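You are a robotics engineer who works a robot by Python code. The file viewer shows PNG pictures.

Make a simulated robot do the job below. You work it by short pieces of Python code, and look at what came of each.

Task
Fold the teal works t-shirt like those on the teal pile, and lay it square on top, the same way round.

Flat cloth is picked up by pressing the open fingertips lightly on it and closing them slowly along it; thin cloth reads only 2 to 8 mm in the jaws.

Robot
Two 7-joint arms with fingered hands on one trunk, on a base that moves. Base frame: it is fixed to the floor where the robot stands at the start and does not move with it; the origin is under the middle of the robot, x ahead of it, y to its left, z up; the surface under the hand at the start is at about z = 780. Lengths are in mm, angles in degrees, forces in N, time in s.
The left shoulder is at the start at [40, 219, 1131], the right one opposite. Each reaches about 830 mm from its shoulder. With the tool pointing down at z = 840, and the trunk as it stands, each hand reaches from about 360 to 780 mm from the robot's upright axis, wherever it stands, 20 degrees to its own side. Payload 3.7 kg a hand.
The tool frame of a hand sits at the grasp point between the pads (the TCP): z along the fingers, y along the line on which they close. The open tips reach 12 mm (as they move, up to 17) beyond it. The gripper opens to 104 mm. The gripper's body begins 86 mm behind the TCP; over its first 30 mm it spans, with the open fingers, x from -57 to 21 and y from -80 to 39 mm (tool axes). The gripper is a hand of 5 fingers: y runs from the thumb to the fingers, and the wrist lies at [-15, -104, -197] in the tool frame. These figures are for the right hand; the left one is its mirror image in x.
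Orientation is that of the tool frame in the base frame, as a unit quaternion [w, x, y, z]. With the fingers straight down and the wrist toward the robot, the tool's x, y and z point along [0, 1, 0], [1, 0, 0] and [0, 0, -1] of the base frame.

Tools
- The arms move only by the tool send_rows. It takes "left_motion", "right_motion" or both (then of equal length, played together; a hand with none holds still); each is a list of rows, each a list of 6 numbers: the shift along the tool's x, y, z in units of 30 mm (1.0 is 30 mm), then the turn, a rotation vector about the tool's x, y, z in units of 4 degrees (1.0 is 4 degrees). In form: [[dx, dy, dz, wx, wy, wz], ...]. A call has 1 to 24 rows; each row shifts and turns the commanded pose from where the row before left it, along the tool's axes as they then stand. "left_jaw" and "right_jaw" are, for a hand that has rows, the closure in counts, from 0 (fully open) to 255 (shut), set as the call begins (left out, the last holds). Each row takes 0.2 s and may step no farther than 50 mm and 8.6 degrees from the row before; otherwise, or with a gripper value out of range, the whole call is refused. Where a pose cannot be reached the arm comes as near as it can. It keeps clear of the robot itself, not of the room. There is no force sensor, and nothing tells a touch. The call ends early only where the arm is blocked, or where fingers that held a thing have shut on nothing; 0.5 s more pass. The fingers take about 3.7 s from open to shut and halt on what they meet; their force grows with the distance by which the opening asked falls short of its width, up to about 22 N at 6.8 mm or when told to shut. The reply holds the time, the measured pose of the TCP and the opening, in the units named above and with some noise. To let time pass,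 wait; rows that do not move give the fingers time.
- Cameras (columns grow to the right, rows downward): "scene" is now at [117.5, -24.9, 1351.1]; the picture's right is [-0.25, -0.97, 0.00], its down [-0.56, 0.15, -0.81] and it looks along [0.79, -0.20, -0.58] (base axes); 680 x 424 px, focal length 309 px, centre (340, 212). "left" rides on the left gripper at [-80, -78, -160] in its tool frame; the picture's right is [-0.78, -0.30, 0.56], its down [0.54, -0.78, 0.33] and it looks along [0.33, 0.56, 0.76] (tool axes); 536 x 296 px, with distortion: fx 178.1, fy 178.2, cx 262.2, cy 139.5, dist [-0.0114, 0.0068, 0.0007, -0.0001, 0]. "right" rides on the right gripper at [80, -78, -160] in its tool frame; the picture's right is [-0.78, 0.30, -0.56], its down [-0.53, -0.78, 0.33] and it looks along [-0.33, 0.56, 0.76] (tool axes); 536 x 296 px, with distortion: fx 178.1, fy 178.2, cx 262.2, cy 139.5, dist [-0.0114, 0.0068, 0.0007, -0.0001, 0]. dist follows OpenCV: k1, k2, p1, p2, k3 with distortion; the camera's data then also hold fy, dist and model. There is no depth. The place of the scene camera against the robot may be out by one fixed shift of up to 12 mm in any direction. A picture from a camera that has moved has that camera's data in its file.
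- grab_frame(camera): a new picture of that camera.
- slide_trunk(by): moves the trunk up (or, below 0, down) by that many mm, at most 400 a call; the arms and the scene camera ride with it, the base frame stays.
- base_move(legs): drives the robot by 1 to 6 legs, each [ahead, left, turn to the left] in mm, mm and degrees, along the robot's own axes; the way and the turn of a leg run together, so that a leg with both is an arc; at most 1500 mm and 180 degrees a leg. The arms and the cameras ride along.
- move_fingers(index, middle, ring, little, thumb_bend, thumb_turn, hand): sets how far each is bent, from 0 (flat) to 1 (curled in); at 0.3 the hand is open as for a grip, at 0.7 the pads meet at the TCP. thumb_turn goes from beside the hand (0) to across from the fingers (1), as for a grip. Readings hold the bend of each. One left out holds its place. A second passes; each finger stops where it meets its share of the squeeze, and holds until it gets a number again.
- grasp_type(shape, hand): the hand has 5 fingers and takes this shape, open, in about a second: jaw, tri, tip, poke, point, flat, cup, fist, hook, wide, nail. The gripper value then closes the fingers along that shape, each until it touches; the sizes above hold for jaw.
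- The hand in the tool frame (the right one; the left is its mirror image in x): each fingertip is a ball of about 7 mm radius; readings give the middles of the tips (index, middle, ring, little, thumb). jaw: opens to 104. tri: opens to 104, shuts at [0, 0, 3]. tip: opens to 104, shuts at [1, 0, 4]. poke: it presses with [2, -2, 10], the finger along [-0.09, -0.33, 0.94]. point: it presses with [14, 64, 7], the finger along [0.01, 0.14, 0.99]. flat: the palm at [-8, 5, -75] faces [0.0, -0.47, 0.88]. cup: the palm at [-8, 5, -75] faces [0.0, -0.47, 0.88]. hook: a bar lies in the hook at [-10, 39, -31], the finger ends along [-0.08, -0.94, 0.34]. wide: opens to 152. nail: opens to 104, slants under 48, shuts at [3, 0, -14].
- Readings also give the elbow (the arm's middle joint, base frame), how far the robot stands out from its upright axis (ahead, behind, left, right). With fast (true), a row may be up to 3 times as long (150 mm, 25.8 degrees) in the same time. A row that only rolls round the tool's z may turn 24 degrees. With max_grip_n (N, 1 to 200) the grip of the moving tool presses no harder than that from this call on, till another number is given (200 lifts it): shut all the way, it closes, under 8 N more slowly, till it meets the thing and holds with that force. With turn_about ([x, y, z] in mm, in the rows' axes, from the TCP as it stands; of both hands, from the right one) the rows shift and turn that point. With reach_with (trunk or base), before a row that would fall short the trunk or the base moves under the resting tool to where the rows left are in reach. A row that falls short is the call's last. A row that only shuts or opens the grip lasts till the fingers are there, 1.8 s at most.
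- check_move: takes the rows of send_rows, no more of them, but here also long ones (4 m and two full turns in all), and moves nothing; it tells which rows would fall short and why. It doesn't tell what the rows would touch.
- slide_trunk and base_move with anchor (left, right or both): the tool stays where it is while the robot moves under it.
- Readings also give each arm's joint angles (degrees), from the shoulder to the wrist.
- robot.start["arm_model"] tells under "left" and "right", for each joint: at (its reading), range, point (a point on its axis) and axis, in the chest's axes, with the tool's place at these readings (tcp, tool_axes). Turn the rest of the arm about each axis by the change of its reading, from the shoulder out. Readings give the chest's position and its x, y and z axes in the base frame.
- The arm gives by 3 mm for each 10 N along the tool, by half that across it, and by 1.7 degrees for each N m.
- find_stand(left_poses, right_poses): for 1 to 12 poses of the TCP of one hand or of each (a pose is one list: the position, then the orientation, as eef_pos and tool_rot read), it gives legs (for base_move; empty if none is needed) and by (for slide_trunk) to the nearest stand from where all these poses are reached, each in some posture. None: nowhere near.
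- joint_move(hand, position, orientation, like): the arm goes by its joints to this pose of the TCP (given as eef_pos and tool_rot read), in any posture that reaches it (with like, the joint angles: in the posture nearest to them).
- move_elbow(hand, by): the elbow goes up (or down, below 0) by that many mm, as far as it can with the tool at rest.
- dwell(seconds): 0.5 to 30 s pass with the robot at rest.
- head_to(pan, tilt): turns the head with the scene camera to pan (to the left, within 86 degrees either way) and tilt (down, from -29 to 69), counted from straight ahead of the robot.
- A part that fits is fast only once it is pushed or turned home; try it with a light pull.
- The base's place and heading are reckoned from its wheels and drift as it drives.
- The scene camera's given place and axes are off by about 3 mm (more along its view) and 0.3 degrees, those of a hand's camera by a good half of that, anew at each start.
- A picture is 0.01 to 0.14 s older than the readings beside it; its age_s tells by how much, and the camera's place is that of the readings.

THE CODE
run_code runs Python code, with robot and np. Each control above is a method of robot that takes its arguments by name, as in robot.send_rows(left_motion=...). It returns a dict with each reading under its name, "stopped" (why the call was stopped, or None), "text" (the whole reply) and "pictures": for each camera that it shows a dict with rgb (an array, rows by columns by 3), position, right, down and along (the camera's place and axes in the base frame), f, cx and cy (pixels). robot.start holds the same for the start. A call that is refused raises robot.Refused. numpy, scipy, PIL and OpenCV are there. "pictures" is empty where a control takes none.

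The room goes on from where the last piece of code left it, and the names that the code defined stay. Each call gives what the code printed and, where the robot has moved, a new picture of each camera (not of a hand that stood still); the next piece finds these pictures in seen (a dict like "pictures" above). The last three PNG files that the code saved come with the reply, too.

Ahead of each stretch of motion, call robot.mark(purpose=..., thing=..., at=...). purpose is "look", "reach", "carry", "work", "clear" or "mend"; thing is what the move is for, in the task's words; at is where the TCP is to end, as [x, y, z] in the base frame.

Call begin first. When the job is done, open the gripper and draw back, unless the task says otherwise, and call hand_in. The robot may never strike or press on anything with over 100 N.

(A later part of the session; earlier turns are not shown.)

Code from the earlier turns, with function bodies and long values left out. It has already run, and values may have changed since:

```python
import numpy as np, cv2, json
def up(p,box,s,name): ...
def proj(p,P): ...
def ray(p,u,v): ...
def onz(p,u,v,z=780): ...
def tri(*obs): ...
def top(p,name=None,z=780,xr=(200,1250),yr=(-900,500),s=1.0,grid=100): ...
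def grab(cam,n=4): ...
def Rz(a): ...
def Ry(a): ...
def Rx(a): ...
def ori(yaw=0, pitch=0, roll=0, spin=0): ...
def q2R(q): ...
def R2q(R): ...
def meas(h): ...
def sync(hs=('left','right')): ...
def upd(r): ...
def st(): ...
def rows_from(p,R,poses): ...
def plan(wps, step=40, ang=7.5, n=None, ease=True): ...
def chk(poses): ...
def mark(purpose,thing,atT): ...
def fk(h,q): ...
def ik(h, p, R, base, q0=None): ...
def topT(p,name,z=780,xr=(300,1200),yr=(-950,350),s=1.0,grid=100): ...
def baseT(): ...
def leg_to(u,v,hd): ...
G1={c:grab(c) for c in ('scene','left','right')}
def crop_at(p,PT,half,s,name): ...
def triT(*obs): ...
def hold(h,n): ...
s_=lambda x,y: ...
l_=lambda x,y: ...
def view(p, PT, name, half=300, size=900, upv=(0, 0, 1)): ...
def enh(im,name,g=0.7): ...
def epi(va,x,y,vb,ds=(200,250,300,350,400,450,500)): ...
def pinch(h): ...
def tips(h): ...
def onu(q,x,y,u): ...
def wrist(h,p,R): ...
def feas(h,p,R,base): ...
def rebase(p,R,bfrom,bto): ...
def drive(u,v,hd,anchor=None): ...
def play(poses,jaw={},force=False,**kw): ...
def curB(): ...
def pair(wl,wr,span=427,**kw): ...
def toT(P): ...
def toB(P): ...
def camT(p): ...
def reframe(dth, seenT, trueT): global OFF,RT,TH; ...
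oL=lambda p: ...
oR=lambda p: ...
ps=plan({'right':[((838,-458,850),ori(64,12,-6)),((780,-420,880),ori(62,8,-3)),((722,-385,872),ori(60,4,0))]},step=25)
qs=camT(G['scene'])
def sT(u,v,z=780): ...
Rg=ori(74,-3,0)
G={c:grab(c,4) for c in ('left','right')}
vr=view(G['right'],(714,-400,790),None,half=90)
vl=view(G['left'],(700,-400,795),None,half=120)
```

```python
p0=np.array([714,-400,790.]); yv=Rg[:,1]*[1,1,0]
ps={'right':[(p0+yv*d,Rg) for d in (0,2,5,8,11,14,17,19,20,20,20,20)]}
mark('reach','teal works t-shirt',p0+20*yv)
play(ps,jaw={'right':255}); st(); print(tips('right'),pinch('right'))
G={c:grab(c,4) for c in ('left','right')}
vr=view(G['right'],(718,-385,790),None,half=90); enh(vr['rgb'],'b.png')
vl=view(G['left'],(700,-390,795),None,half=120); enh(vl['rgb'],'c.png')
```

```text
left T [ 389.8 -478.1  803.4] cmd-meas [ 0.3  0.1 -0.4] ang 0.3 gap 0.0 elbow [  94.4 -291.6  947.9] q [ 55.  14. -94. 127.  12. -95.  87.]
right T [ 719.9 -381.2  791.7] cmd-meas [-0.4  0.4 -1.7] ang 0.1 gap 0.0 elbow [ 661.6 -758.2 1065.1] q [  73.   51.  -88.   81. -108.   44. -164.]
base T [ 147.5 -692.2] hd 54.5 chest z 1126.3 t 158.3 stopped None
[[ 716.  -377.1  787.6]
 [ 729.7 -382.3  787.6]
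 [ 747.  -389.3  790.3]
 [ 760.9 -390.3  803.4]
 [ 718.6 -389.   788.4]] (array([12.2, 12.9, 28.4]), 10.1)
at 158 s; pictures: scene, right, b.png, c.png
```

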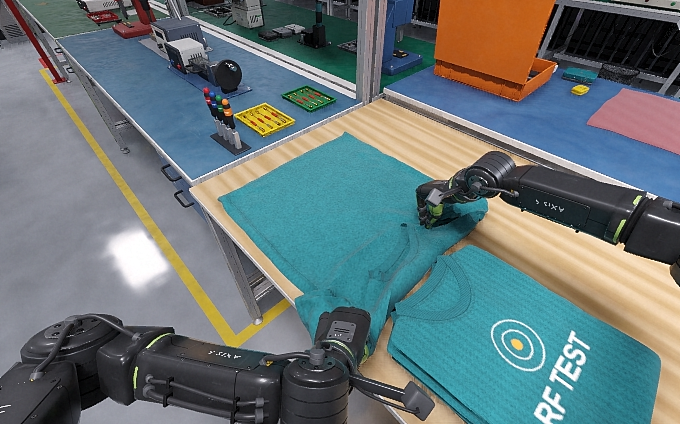

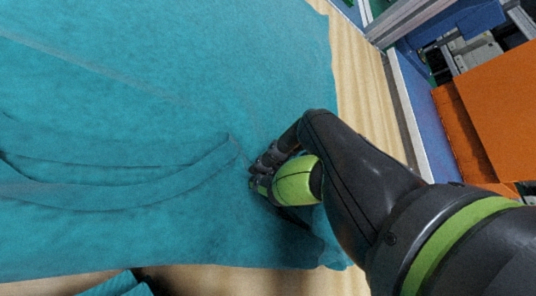

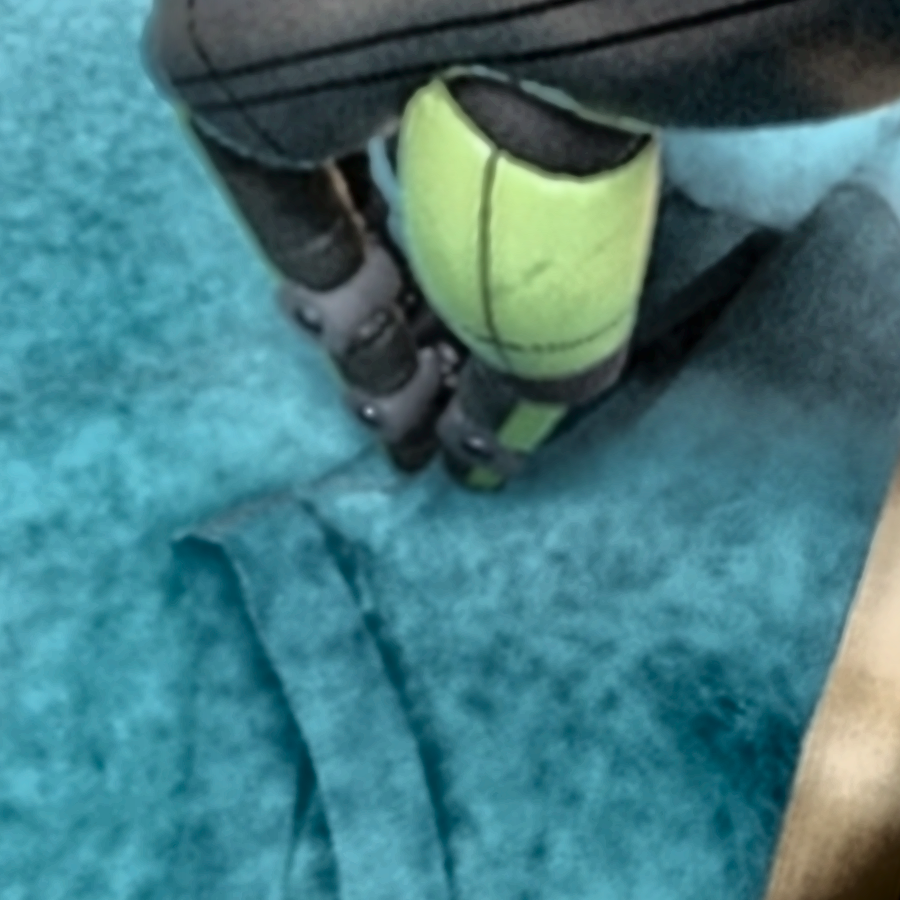

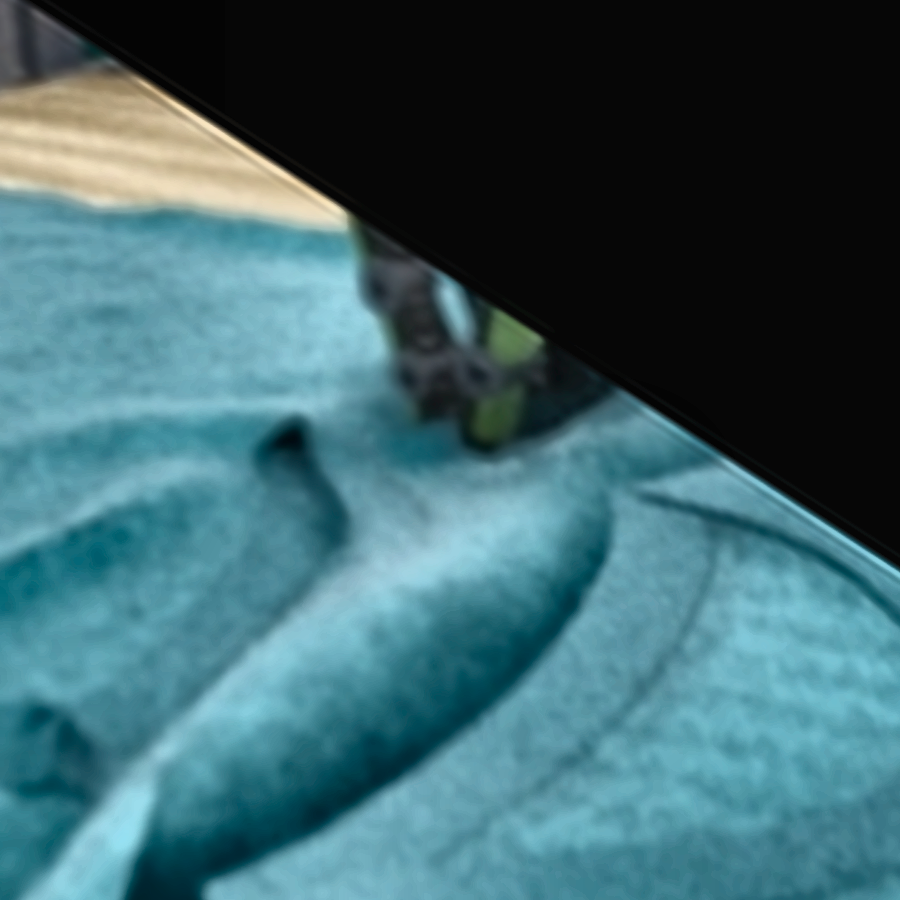

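```python
mark('work','teal works t-shirt',(718,-450,872))
play(plan({'right':[((719,-390,825),Rg),((718,-450,872),ori(68,2,0))]},step=16,ang=4)); st(); print(pinch('right'))
G={c:grab(c,4) for c in ('left','right','scene')}
vl=view(G['left'],(700,-420,815),None,half=160); enh(vl['rgb'],'c.png')
vs=view(G['scene'],(700,-420,815),None,half=220); enh(vs['rgb'],'b.png')
```

```text
left T [ 390.  -477.9  803.3] cmd-meas [ 0.2 -0.1 -0.3] ang 0.3 gap 0.0 elbow [  93.3 -291.2  947.9] q [ 55.  14. -94. 127.  12. -94.  87.]
right T [ 718.4 -450.4  872.4] cmd-meas [-0.4  0.4 -0.4] ang 0.4 gap 0.0 elbow [ 661.7 -849.9 1099.1] q [  77.   69.  -85.  103. -113.   49. -153.]
base T [ 147.5 -692.2] hd 54.5 chest z 1126.3 t 160.8 stopped None
(array([11. , 14. , 28.4]), 9.7)
at 161 s; pictures: scene, right, c.png, b.png
```

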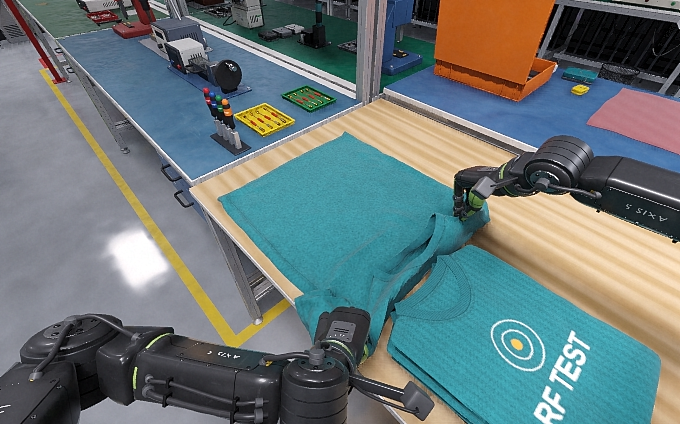

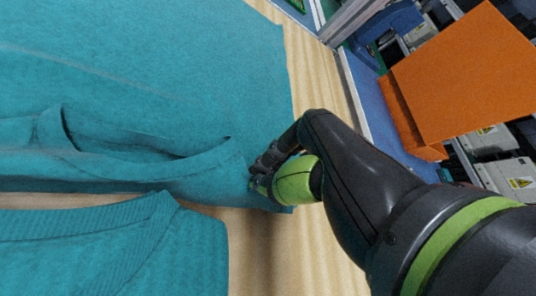

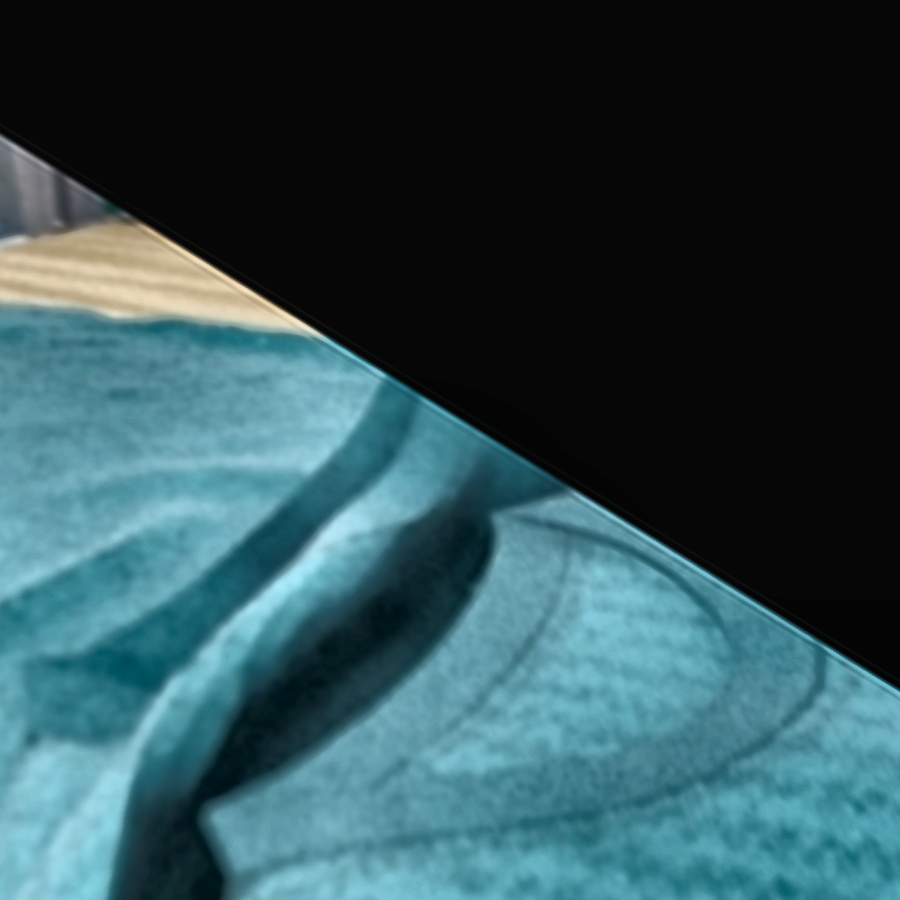

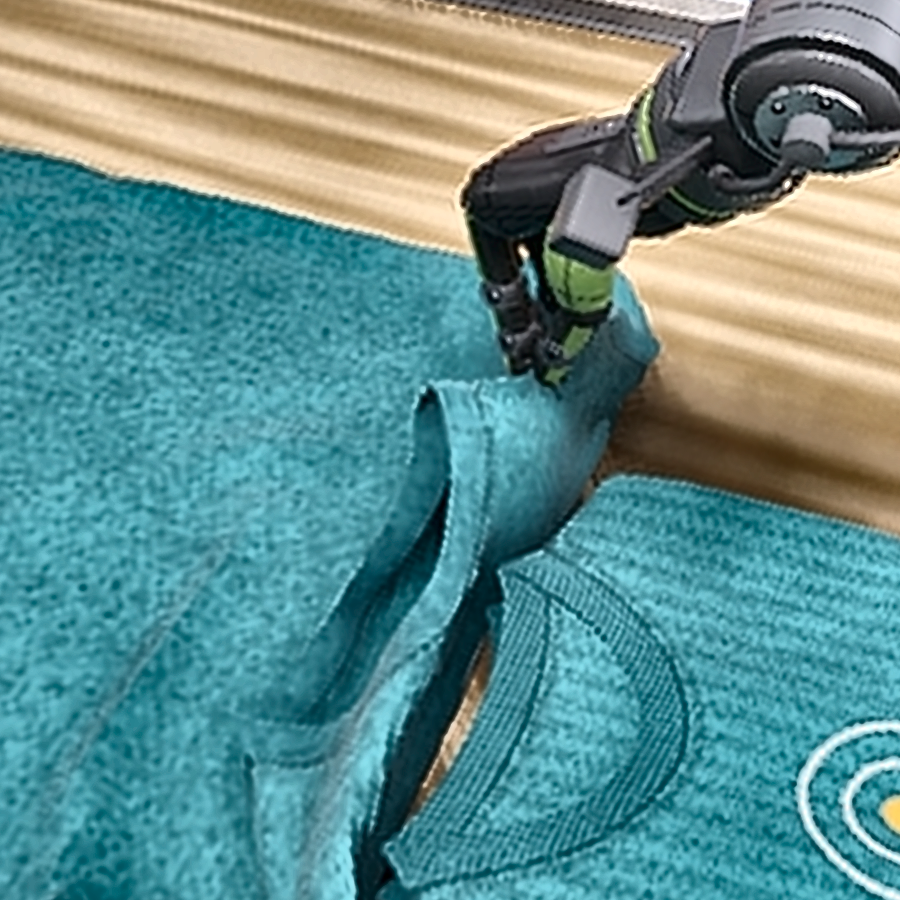

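```python
mark('work','teal works t-shirt',(738,-570,838))
play(plan({'right':[((730,-520,872),ori(64,4,0)),((738,-570,840),ori(60,8,0))],'left':[((392,-490,825),None),((394,-505,815),None)]},step=14,ang=4)); st(); print(pinch('right'),pinch('left'))
G={c:grab(c,4) for c in ('left','right','scene')}
topT(G['scene'],'a.png',xr=(300,1050),yr=(-750,150),s=1.3)
vs=view(G['scene'],(650,-500,815),None,half=260); enh(vs['rgb'],'b.png')
```

```text
left T [ 393.7 -505.2  815. ] cmd-meas [0.3 0.2 0. ] ang 0.3 gap 0.0 elbow [ 120.2 -305.5  944.9] q [  55.    9.  -95.  128.   12. -100.   89.]
right T [ 737.9 -570.5  840.9] cmd-meas [ 0.1  0.5 -0.9] ang 0.3 gap 0.0 elbow [ 618.9 -960.2 1121.1] q [  68.   91.  -89.  115. -128.   31. -140.]
base T [ 147.5 -692.2] hd 54.5 chest z 1126.4 t 163.7 stopped None
(array([12.4, 14. , 28.4]), 10.6) (array([12.3, 12.2, 26.1]), 8.4)
at 164 s; pictures: scene, right, left, a.png, b.png
```

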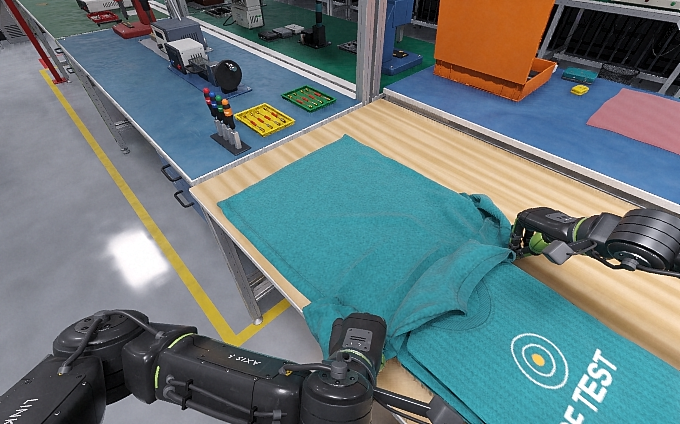

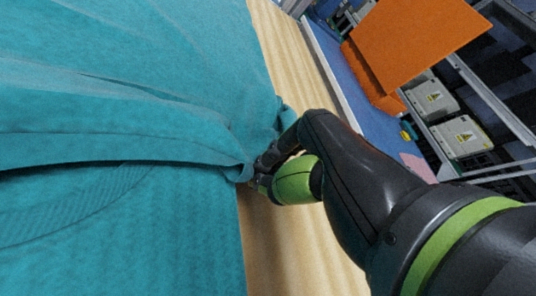

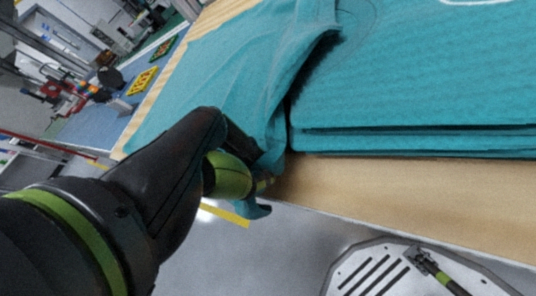

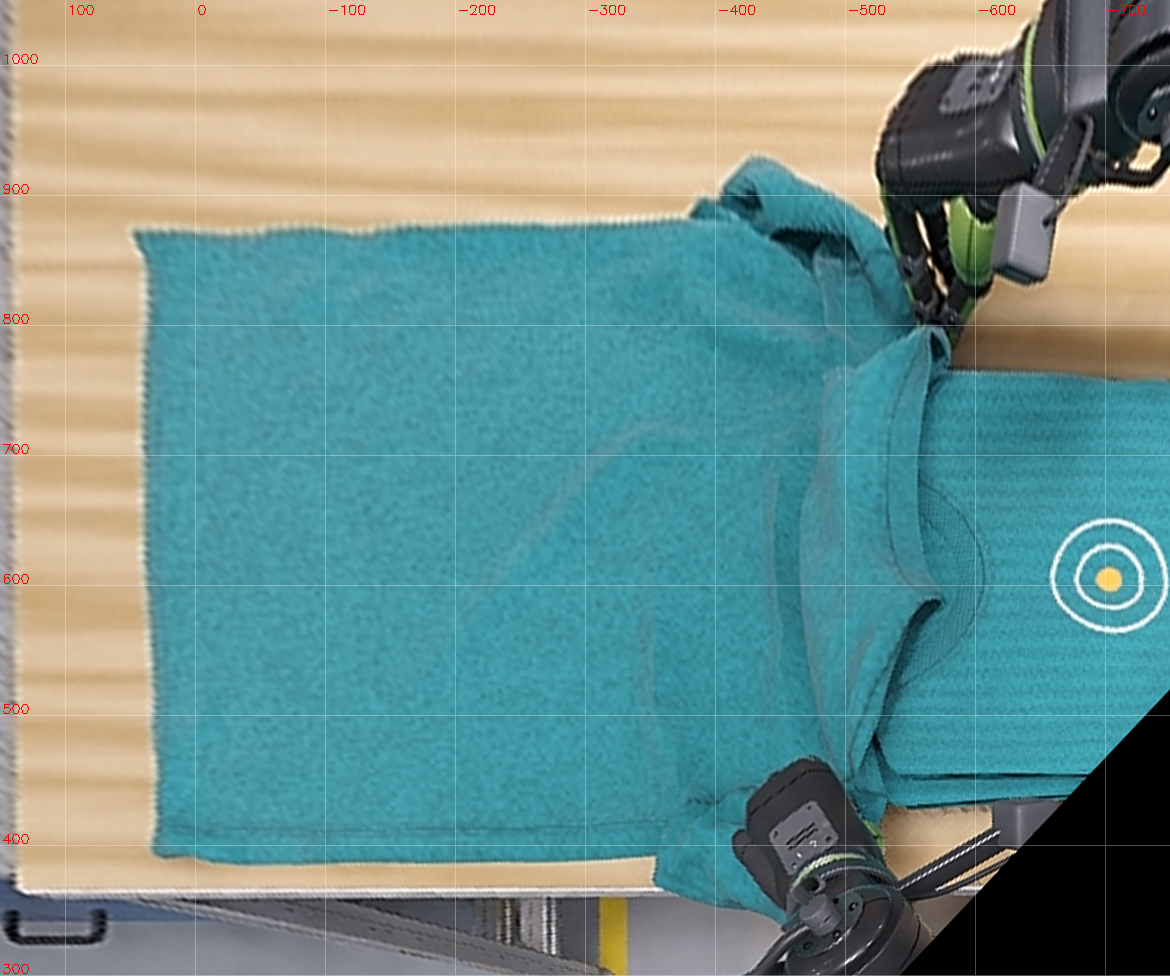

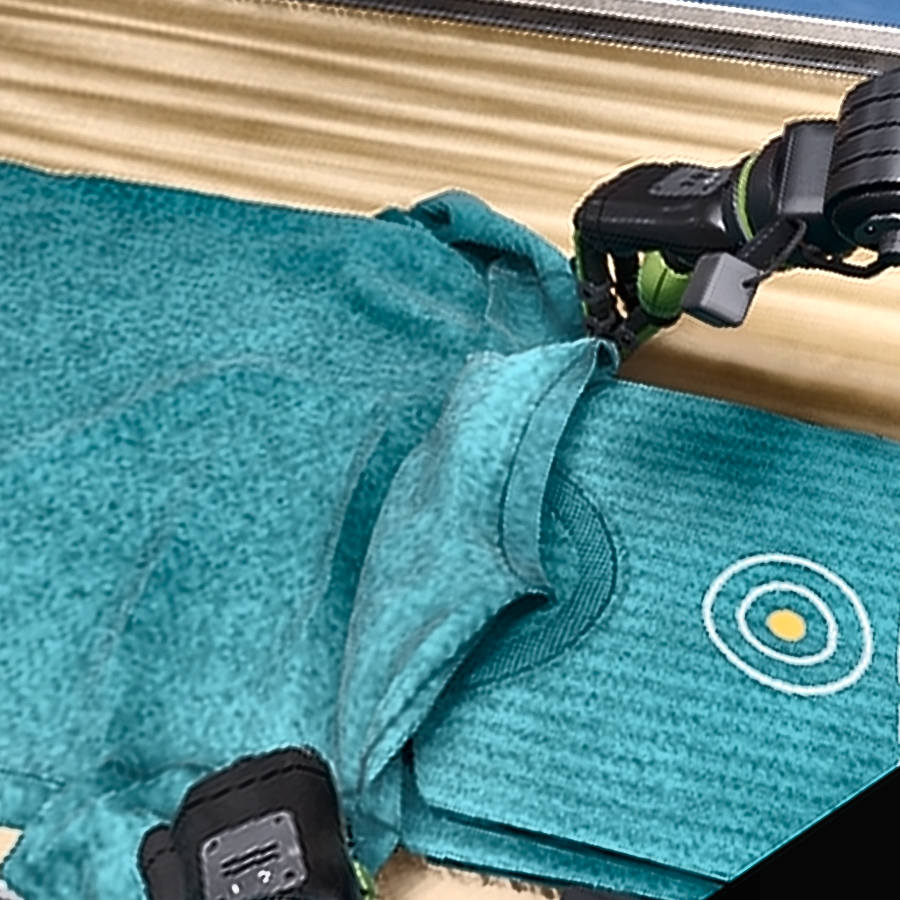

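```python
mark('work','teal works t-shirt',(746,-592,836))
ps=plan({'right':[((738,-550,900),None),((742,-560,935),None),((745,-590,890),None),((746,-592,836),None)],
         'left':[((396,-490,865),None),((396,-500,895),None),((392,-526,860),None),((390,-530,808),None)]},step=16,ang=4)
play(ps); st(); print(pinch('right'),pinch('left'))
G={c:grab(c,4) for c in ('left','right','scene')}
topT(G['scene'],'a.png',xr=(300,1050),yr=(-750,150),s=1.3)
vs=view(G['scene'],(650,-500,815),None,half=260); enh(vs['rgb'],'b.png')
```

```text
left T [ 390.2 -530.3  809.4] cmd-meas [-0.2  0.3 -1.4] ang 0.4 gap 0.0 elbow [ 140.6 -314.1  947.9] q [  57.    5.  -99.  128.   12. -102.   94.]
right T [ 745.8 -593.1  837.1] cmd-meas [ 0.2  1.1 -1.1] ang 0.3 gap 0.0 elbow [ 609.1 -973.7 1127.2] q [  66.   94.  -89.  114. -124.   28. -145.]
base T [ 147.5 -692.2] hd 54.5 chest z 1125.5 t 167.7 stopped None
(array([11.3, 14. , 28.4]), 10.0) (array([12.8, 12.2, 26.1]), 8.3)
at 168 s; pictures: scene, right, left, a.png, b.png
```

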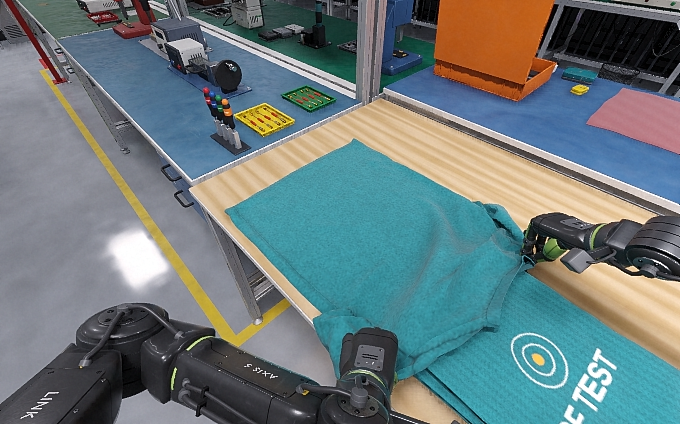

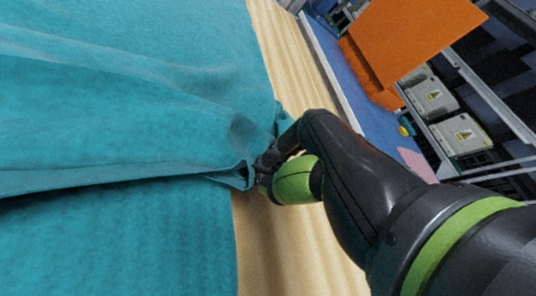

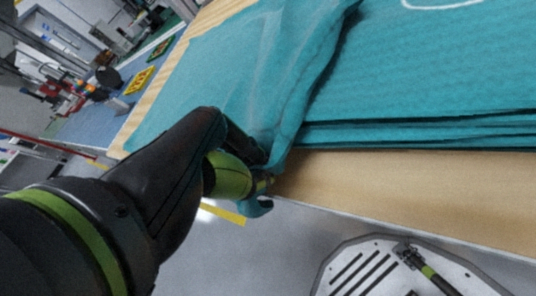

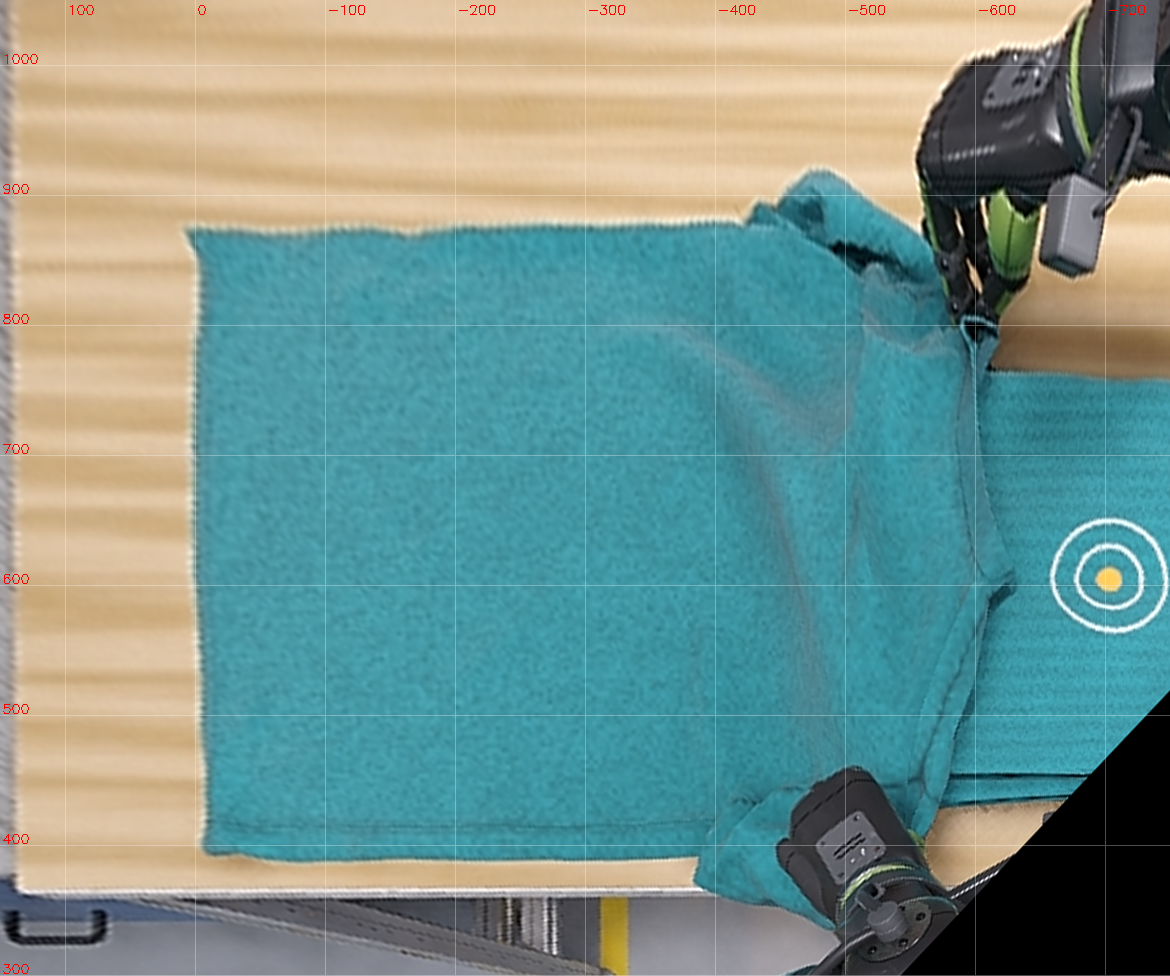

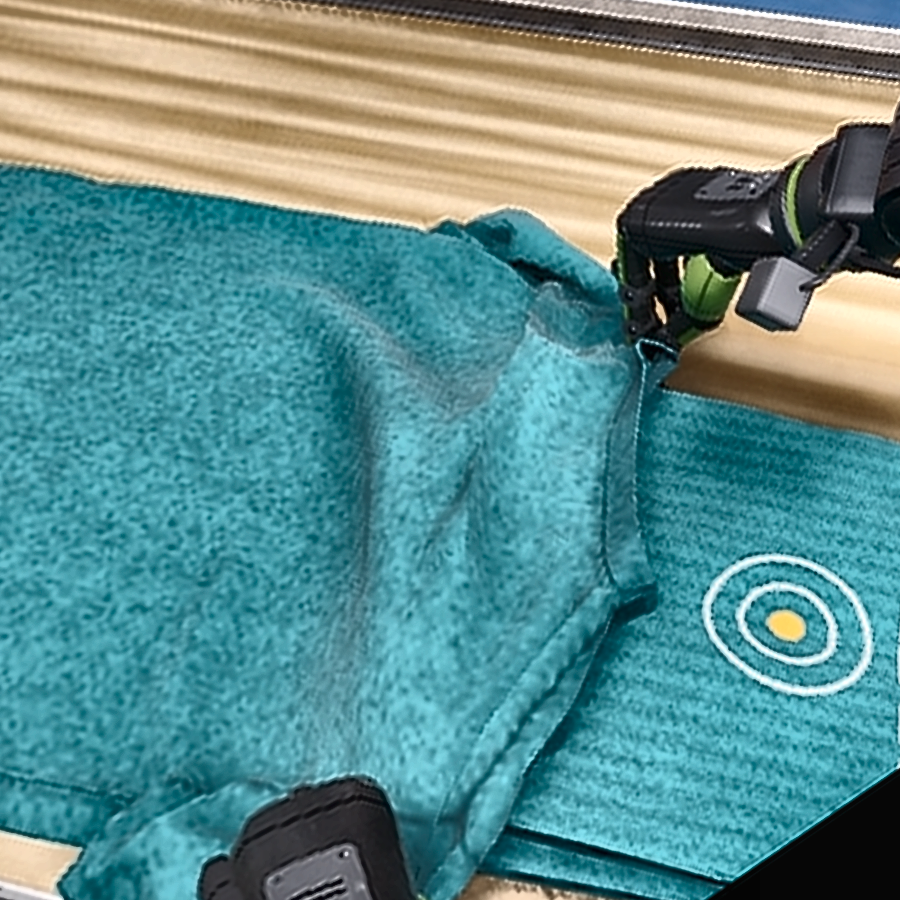

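```python
mark('clear','teal works t-shirt',(605,-444,960))
play({'left':hold('left',5),'right':hold('right',5)},jaw={'left':150,'right':150})
Bt=(150,-215,0); b0=baseT()
wl=rebase((600,-35,905),ori(-10,0,0),Bt,b0); wr=rebase((640,-440,960),ori(0,5,0),Bt,b0)
ps=plan({'left':[((388,-520,875),None),wl],'right':[((744,-590,900),None),wr]},step=35)
play(ps,jaw={'left':0}); st()
mark('reach','teal works t-shirt',(600,-35,905))
drive(150,-215,-1.6); upd(robot.head_to(pan=0,tilt=52)); st()
G={c:grab(c,4) for c in ('left','right','scene')}
topT(G['scene'],'a.png',xr=(250,1200),yr=(-950,250))
```

```text
left T [ 261.7 -222.1  904.5] cmd-meas [0.6 0.8 0.5] ang 0.3 gap 104.0 elbow [-113.6 -238.6 1082. ] q [ 75.  58. -78. 127.  52. -75.  61.]
right T [ 615.3 -424.6  961.2] cmd-meas [-0.1  0.6 -1.2] ang 0.5 gap 42.5 elbow [ 668.7 -802.8 1112.2] q [  84.   61.  -78.  123. -126.   77. -116.]
base T [ 147.5 -692.2] hd 54.5 chest z 1125.4 t 174.5 stopped None
left T [614.5 -51.9 904.5] cmd-meas [ 0.3  0.3 -0.3] ang 0.2 gap 104.0 elbow [ 398.7  255.8 1082.1] q [ 75.  58. -78. 127.  52. -75.  61.]
right T [ 633.8 -458.9  960.6] cmd-meas [ 0.5  0.5 -0.1] ang 0.0 gap 42.5 elbow [ 343.3 -707.7 1111.9] q [  84.   61.  -78.  123. -126.   77. -116.]
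base T [ 158.7 -212.2] hd -2.6 chest z 1125.2 t 179.0 stopped None
at 179 s; pictures: scene, right, left, a.png
```

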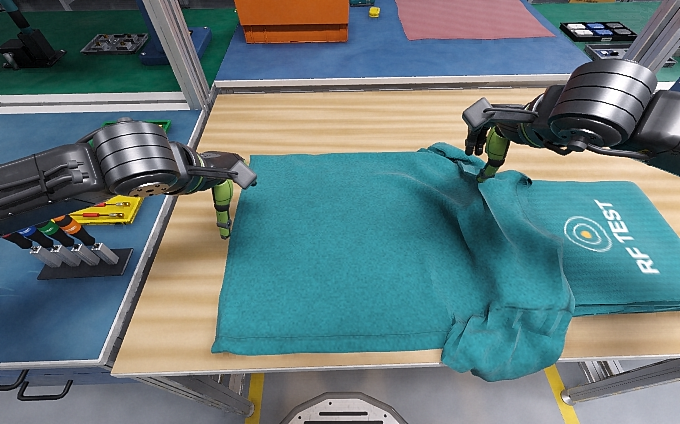

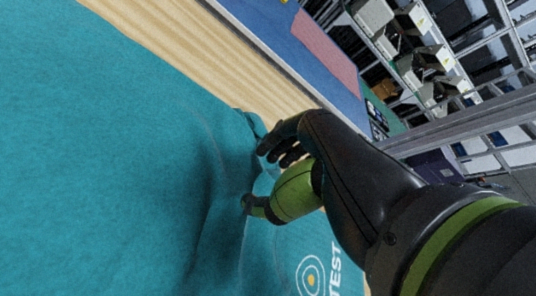

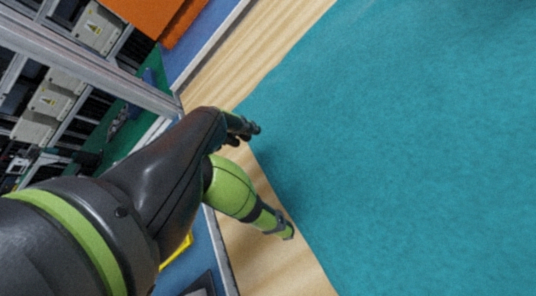

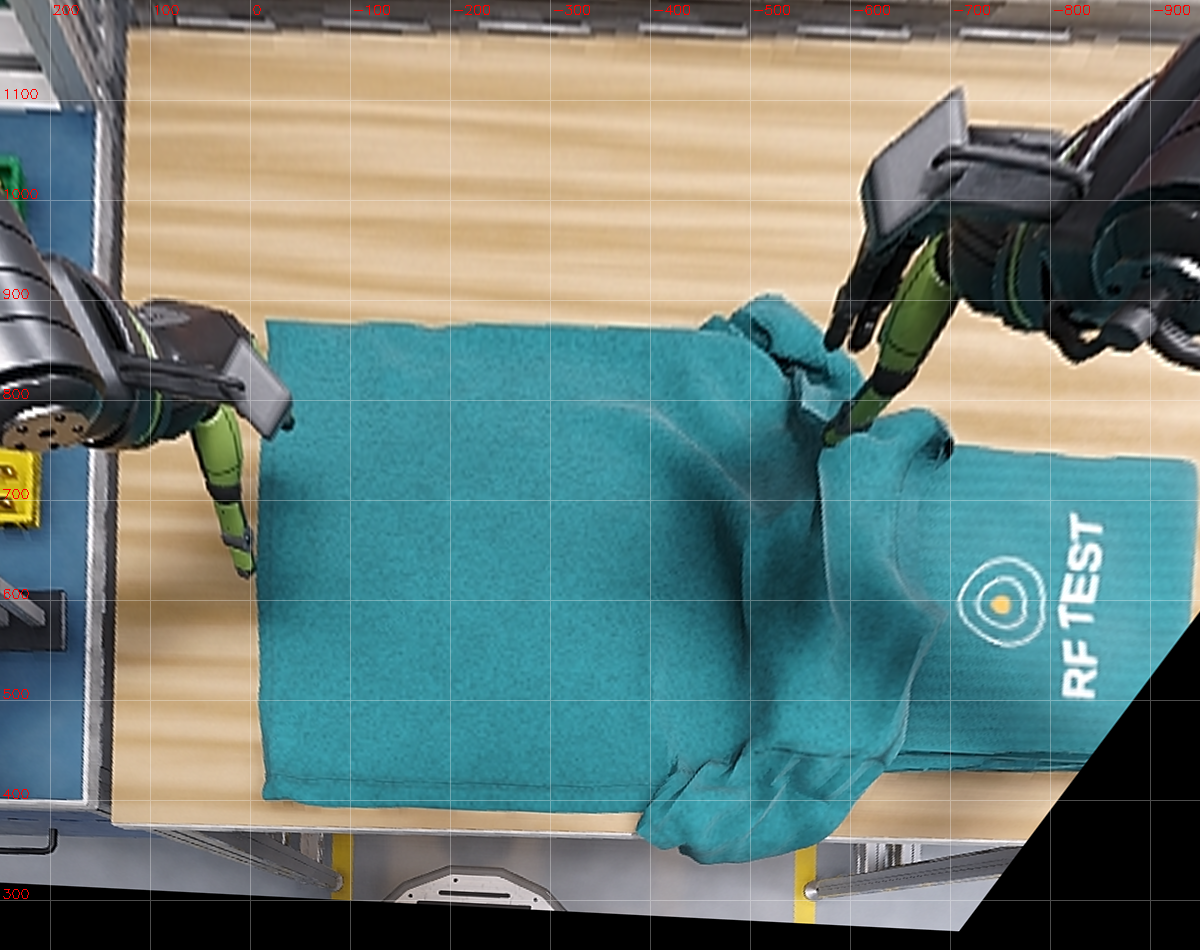

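```python
reframe(-1.05,(376,138),(369,137)); st()
mark('work','teal works t-shirt',(605,85,787))
Rg=ori(0,-0.5,0)
play(plan({'left':[((605,-48,830),Rg),((605,-48,788),Rg)]},step=16,ang=4)); st(); print(tips('left'))
```

```text
left T [610.9 -48.5 904.5] cmd-meas [ 0.3  0.3 -0.3] ang 0.2 gap 104.0 elbow [ 389.5  255.2 1082.1] q [ 75.  58. -78. 127.  52. -75.  61.]
right T [ 637.7 -455.1  960.6] cmd-meas [ 0.5  0.5 -0.1] ang 0.0 gap 42.5 elbow [ 351.8 -709.1 1111.9] q [  84.   61.  -78.  123. -126.   77. -116.]
base T [ 158.2 -217.1] hd -1.6 chest z 1125.2 t 179.0 stopped None
left T [606.4 -48.7 793.7] cmd-meas [-1.4  0.7 -5.7] ang 1.3 gap 103.2 elbow [ 392.4  237.4 1027.8] q [ 62.  53. -85. 123.  29. -74.  79.]
right T [ 637.1 -455.6  960.7] cmd-meas [ 1.1  1.  -0.2] ang 0.2 gap 42.5 elbow [ 351.9 -708.2 1111.2] q [  84.   60.  -78.  123. -126.   77. -116.]
base T [ 158.2 -217.1] hd -1.6 chest z 1124.5 t 181.2 stopped None
[[664.5 -54.9 791.3]
 [667.1 -37.6 791.8]
 [665.2 -21.1 794.8]
 [662.2  -6.3 813.7]
 [546.2 -48.1 791.4]]
at 181 s; pictures: scene, left
```

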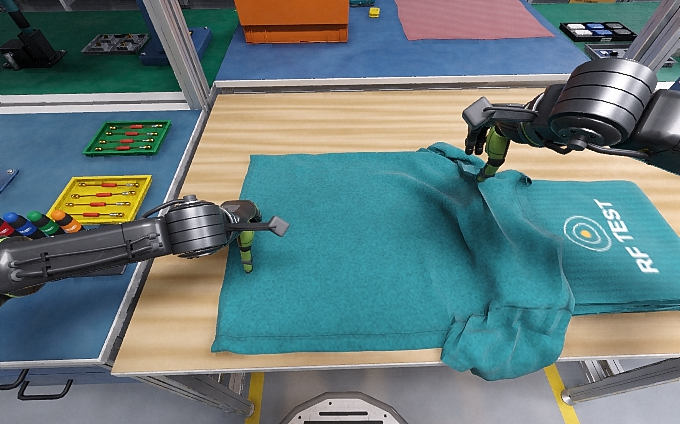

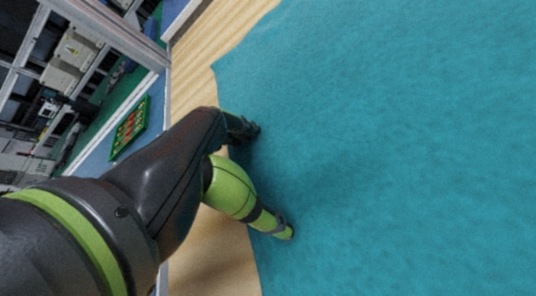

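```python
q1=dict(G1['scene']); q1['position']=q1['position']@Rz(16.6)
for k in('right','down','along'): q1[k]=Rz(16.6).T@G1['scene'][k]
print('screwdriver top',tri((q1,95,193),(camT(G['scene']),60,214)))
ps=plan({'left':[((605,-44,791),Rg),((607,84,791),Rg)]},step=16)
play(ps); st()
G={c:grab(c,4) for c in ('left','right','scene')}
topT(G['scene'],'a.png',xr=(250,1050),yr=(-950,250))
```

```text
screwdriver top (array([597.3, 245.7, 901. ]), [2.0, 2.0])
left T [608.2  83.2 794.5] cmd-meas [-1.2  0.8 -3.5] ang 1.0 gap 101.5 elbow [ 302.4  298.6 1074.1] q [ 59.  74. -83. 120.  37. -54.  64.]
right T [ 637.3 -455.4  960.5] cmd-meas [0.9 0.8 0. ] ang 0.2 gap 42.5 elbow [ 351.9 -708.2 1111.2] q [  84.   60.  -78.  123. -126.   77. -116.]
base T [ 158.2 -217.1] hd -1.6 chest z 1124.4 t 183.6 stopped None
at 184 s; pictures: scene, left, a.png
```

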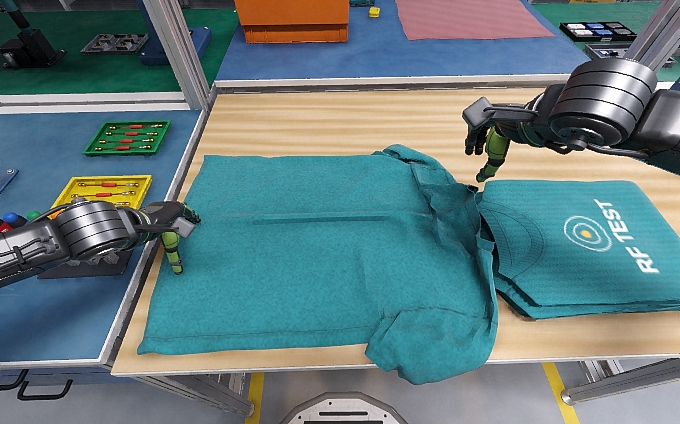

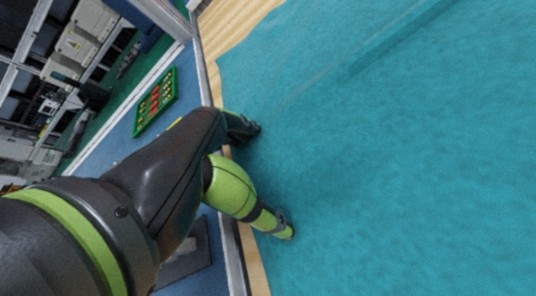

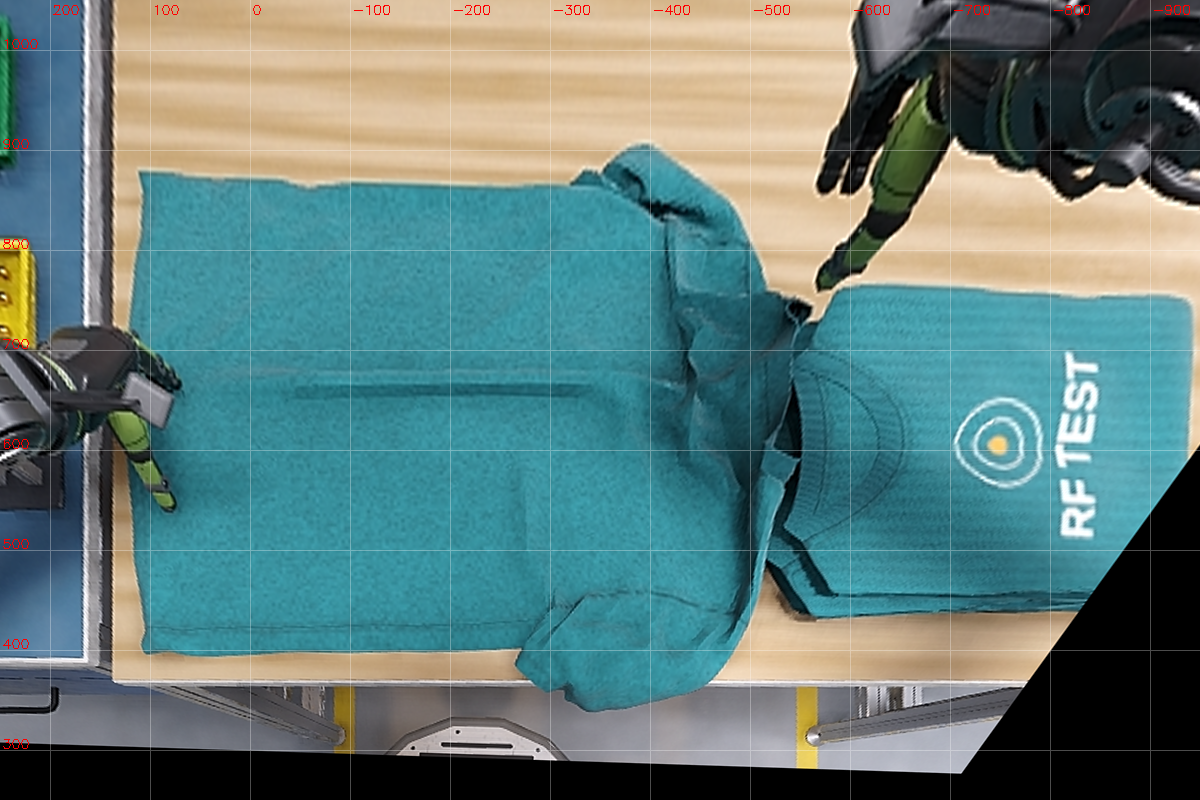

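```python
G={c:grab(c,8) for c in ('left','right','scene')}
vs=view(G['scene'],(780,-430,795),None,half=190); enh(vs['rgb'],'a.png')
vr=view(G['right'],(760,-430,795),None,half=190); enh(vr['rgb'],'b.png')
vs2=view(G['scene'],(420,-400,780),None,half=190); enh(vs2['rgb'],'c.png')
```

```text
at 184 s; pictures: a.png, b.png, c.png
```

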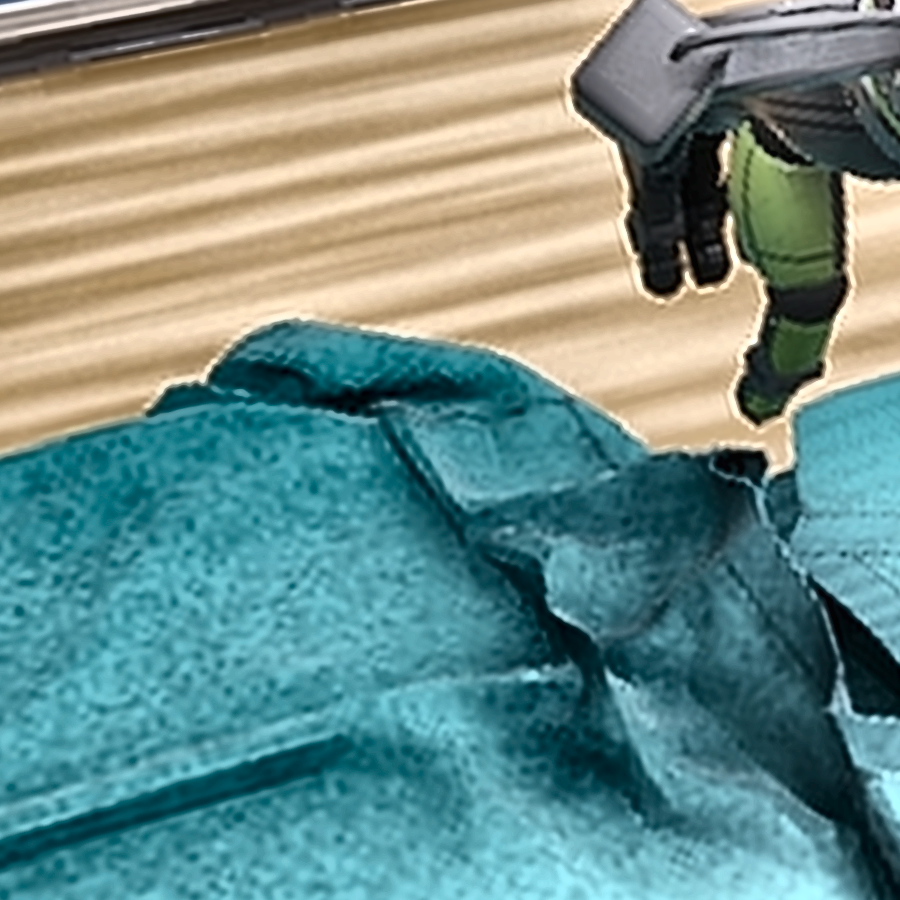

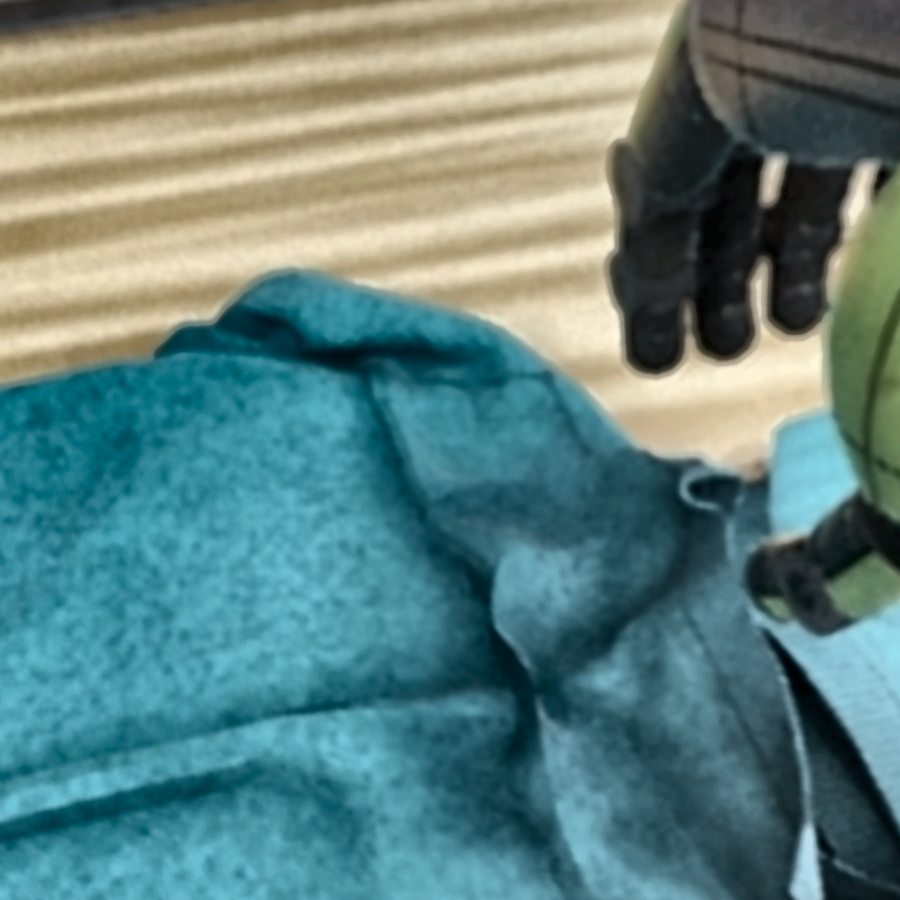

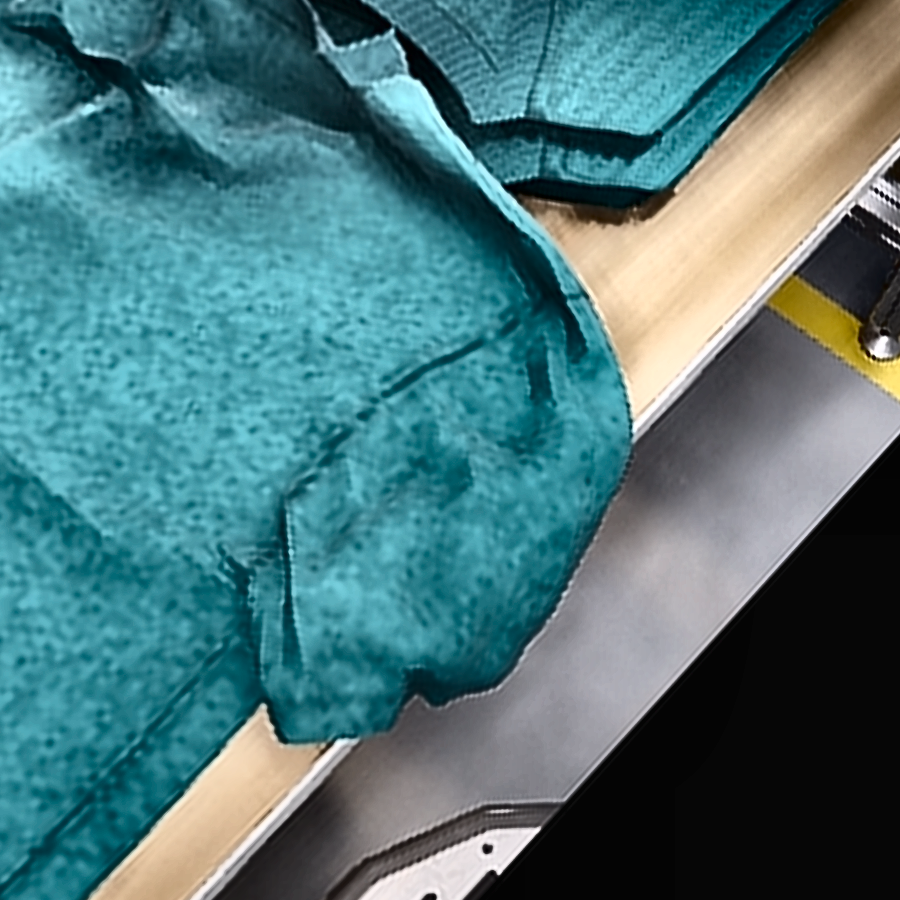

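```python
print('roll top',tri((vs,292,322),(vr,292,272)),'cuff',tri((vs,212,378),(vr,220,322)),'crevice',tri((vs,345,402),(vr,345,360)),'tip',tri((vs,572,402),(vr,552,375)))
Rg=ori(-20,4,0)
mark('reach','teal works t-shirt',(880,-385,850))
play(plan({'right':[((800,-410,915),ori(-12,5,0)),((880,-385,850),Rg)]},step=30),jaw={'right':115}); st()
G={c:grab(c,6) for c in ('right',)}
vr2=view(G['right'],(880,-385,790),None,half=110); enh(vr2['rgb'],'a.png')
topT(G['right'],'b.png',z=795,xr=(760,960),yr=(-500,-260),s=4,grid=20)
```

```text
roll top (array([ 841.8, -382.4,  832.8]), [0.5, 0.5]) cuff (array([ 845.4, -346.6,  809.1]), [0.5, 0.5]) crevice (array([ 812.3, -395.8,  805.9]), [1.1, 1.1]) tip (array([ 774.8, -481.2,  809.9]), [2.1, 2.1])
left T [608.1  83.8 794.4] cmd-meas [-1.1  0.2 -3.4] ang 1.0 gap 104.0 elbow [ 302.4  298.6 1074.1] q [ 59.  75. -82. 120.  37. -54.  65.]
right T [ 880.1 -385.1  850.7] cmd-meas [-0.1  0.1 -0.7] ang 0.3 gap 56.0 elbow [ 497.6 -482.2 1069. ] q [  79.   10.  -83.   41. -135.   61. -121.]
base T [ 158.2 -217.1] hd -1.6 chest z 1124.3 t 186.7 stopped None
at 187 s; pictures: scene, right, a.png, b.png
```

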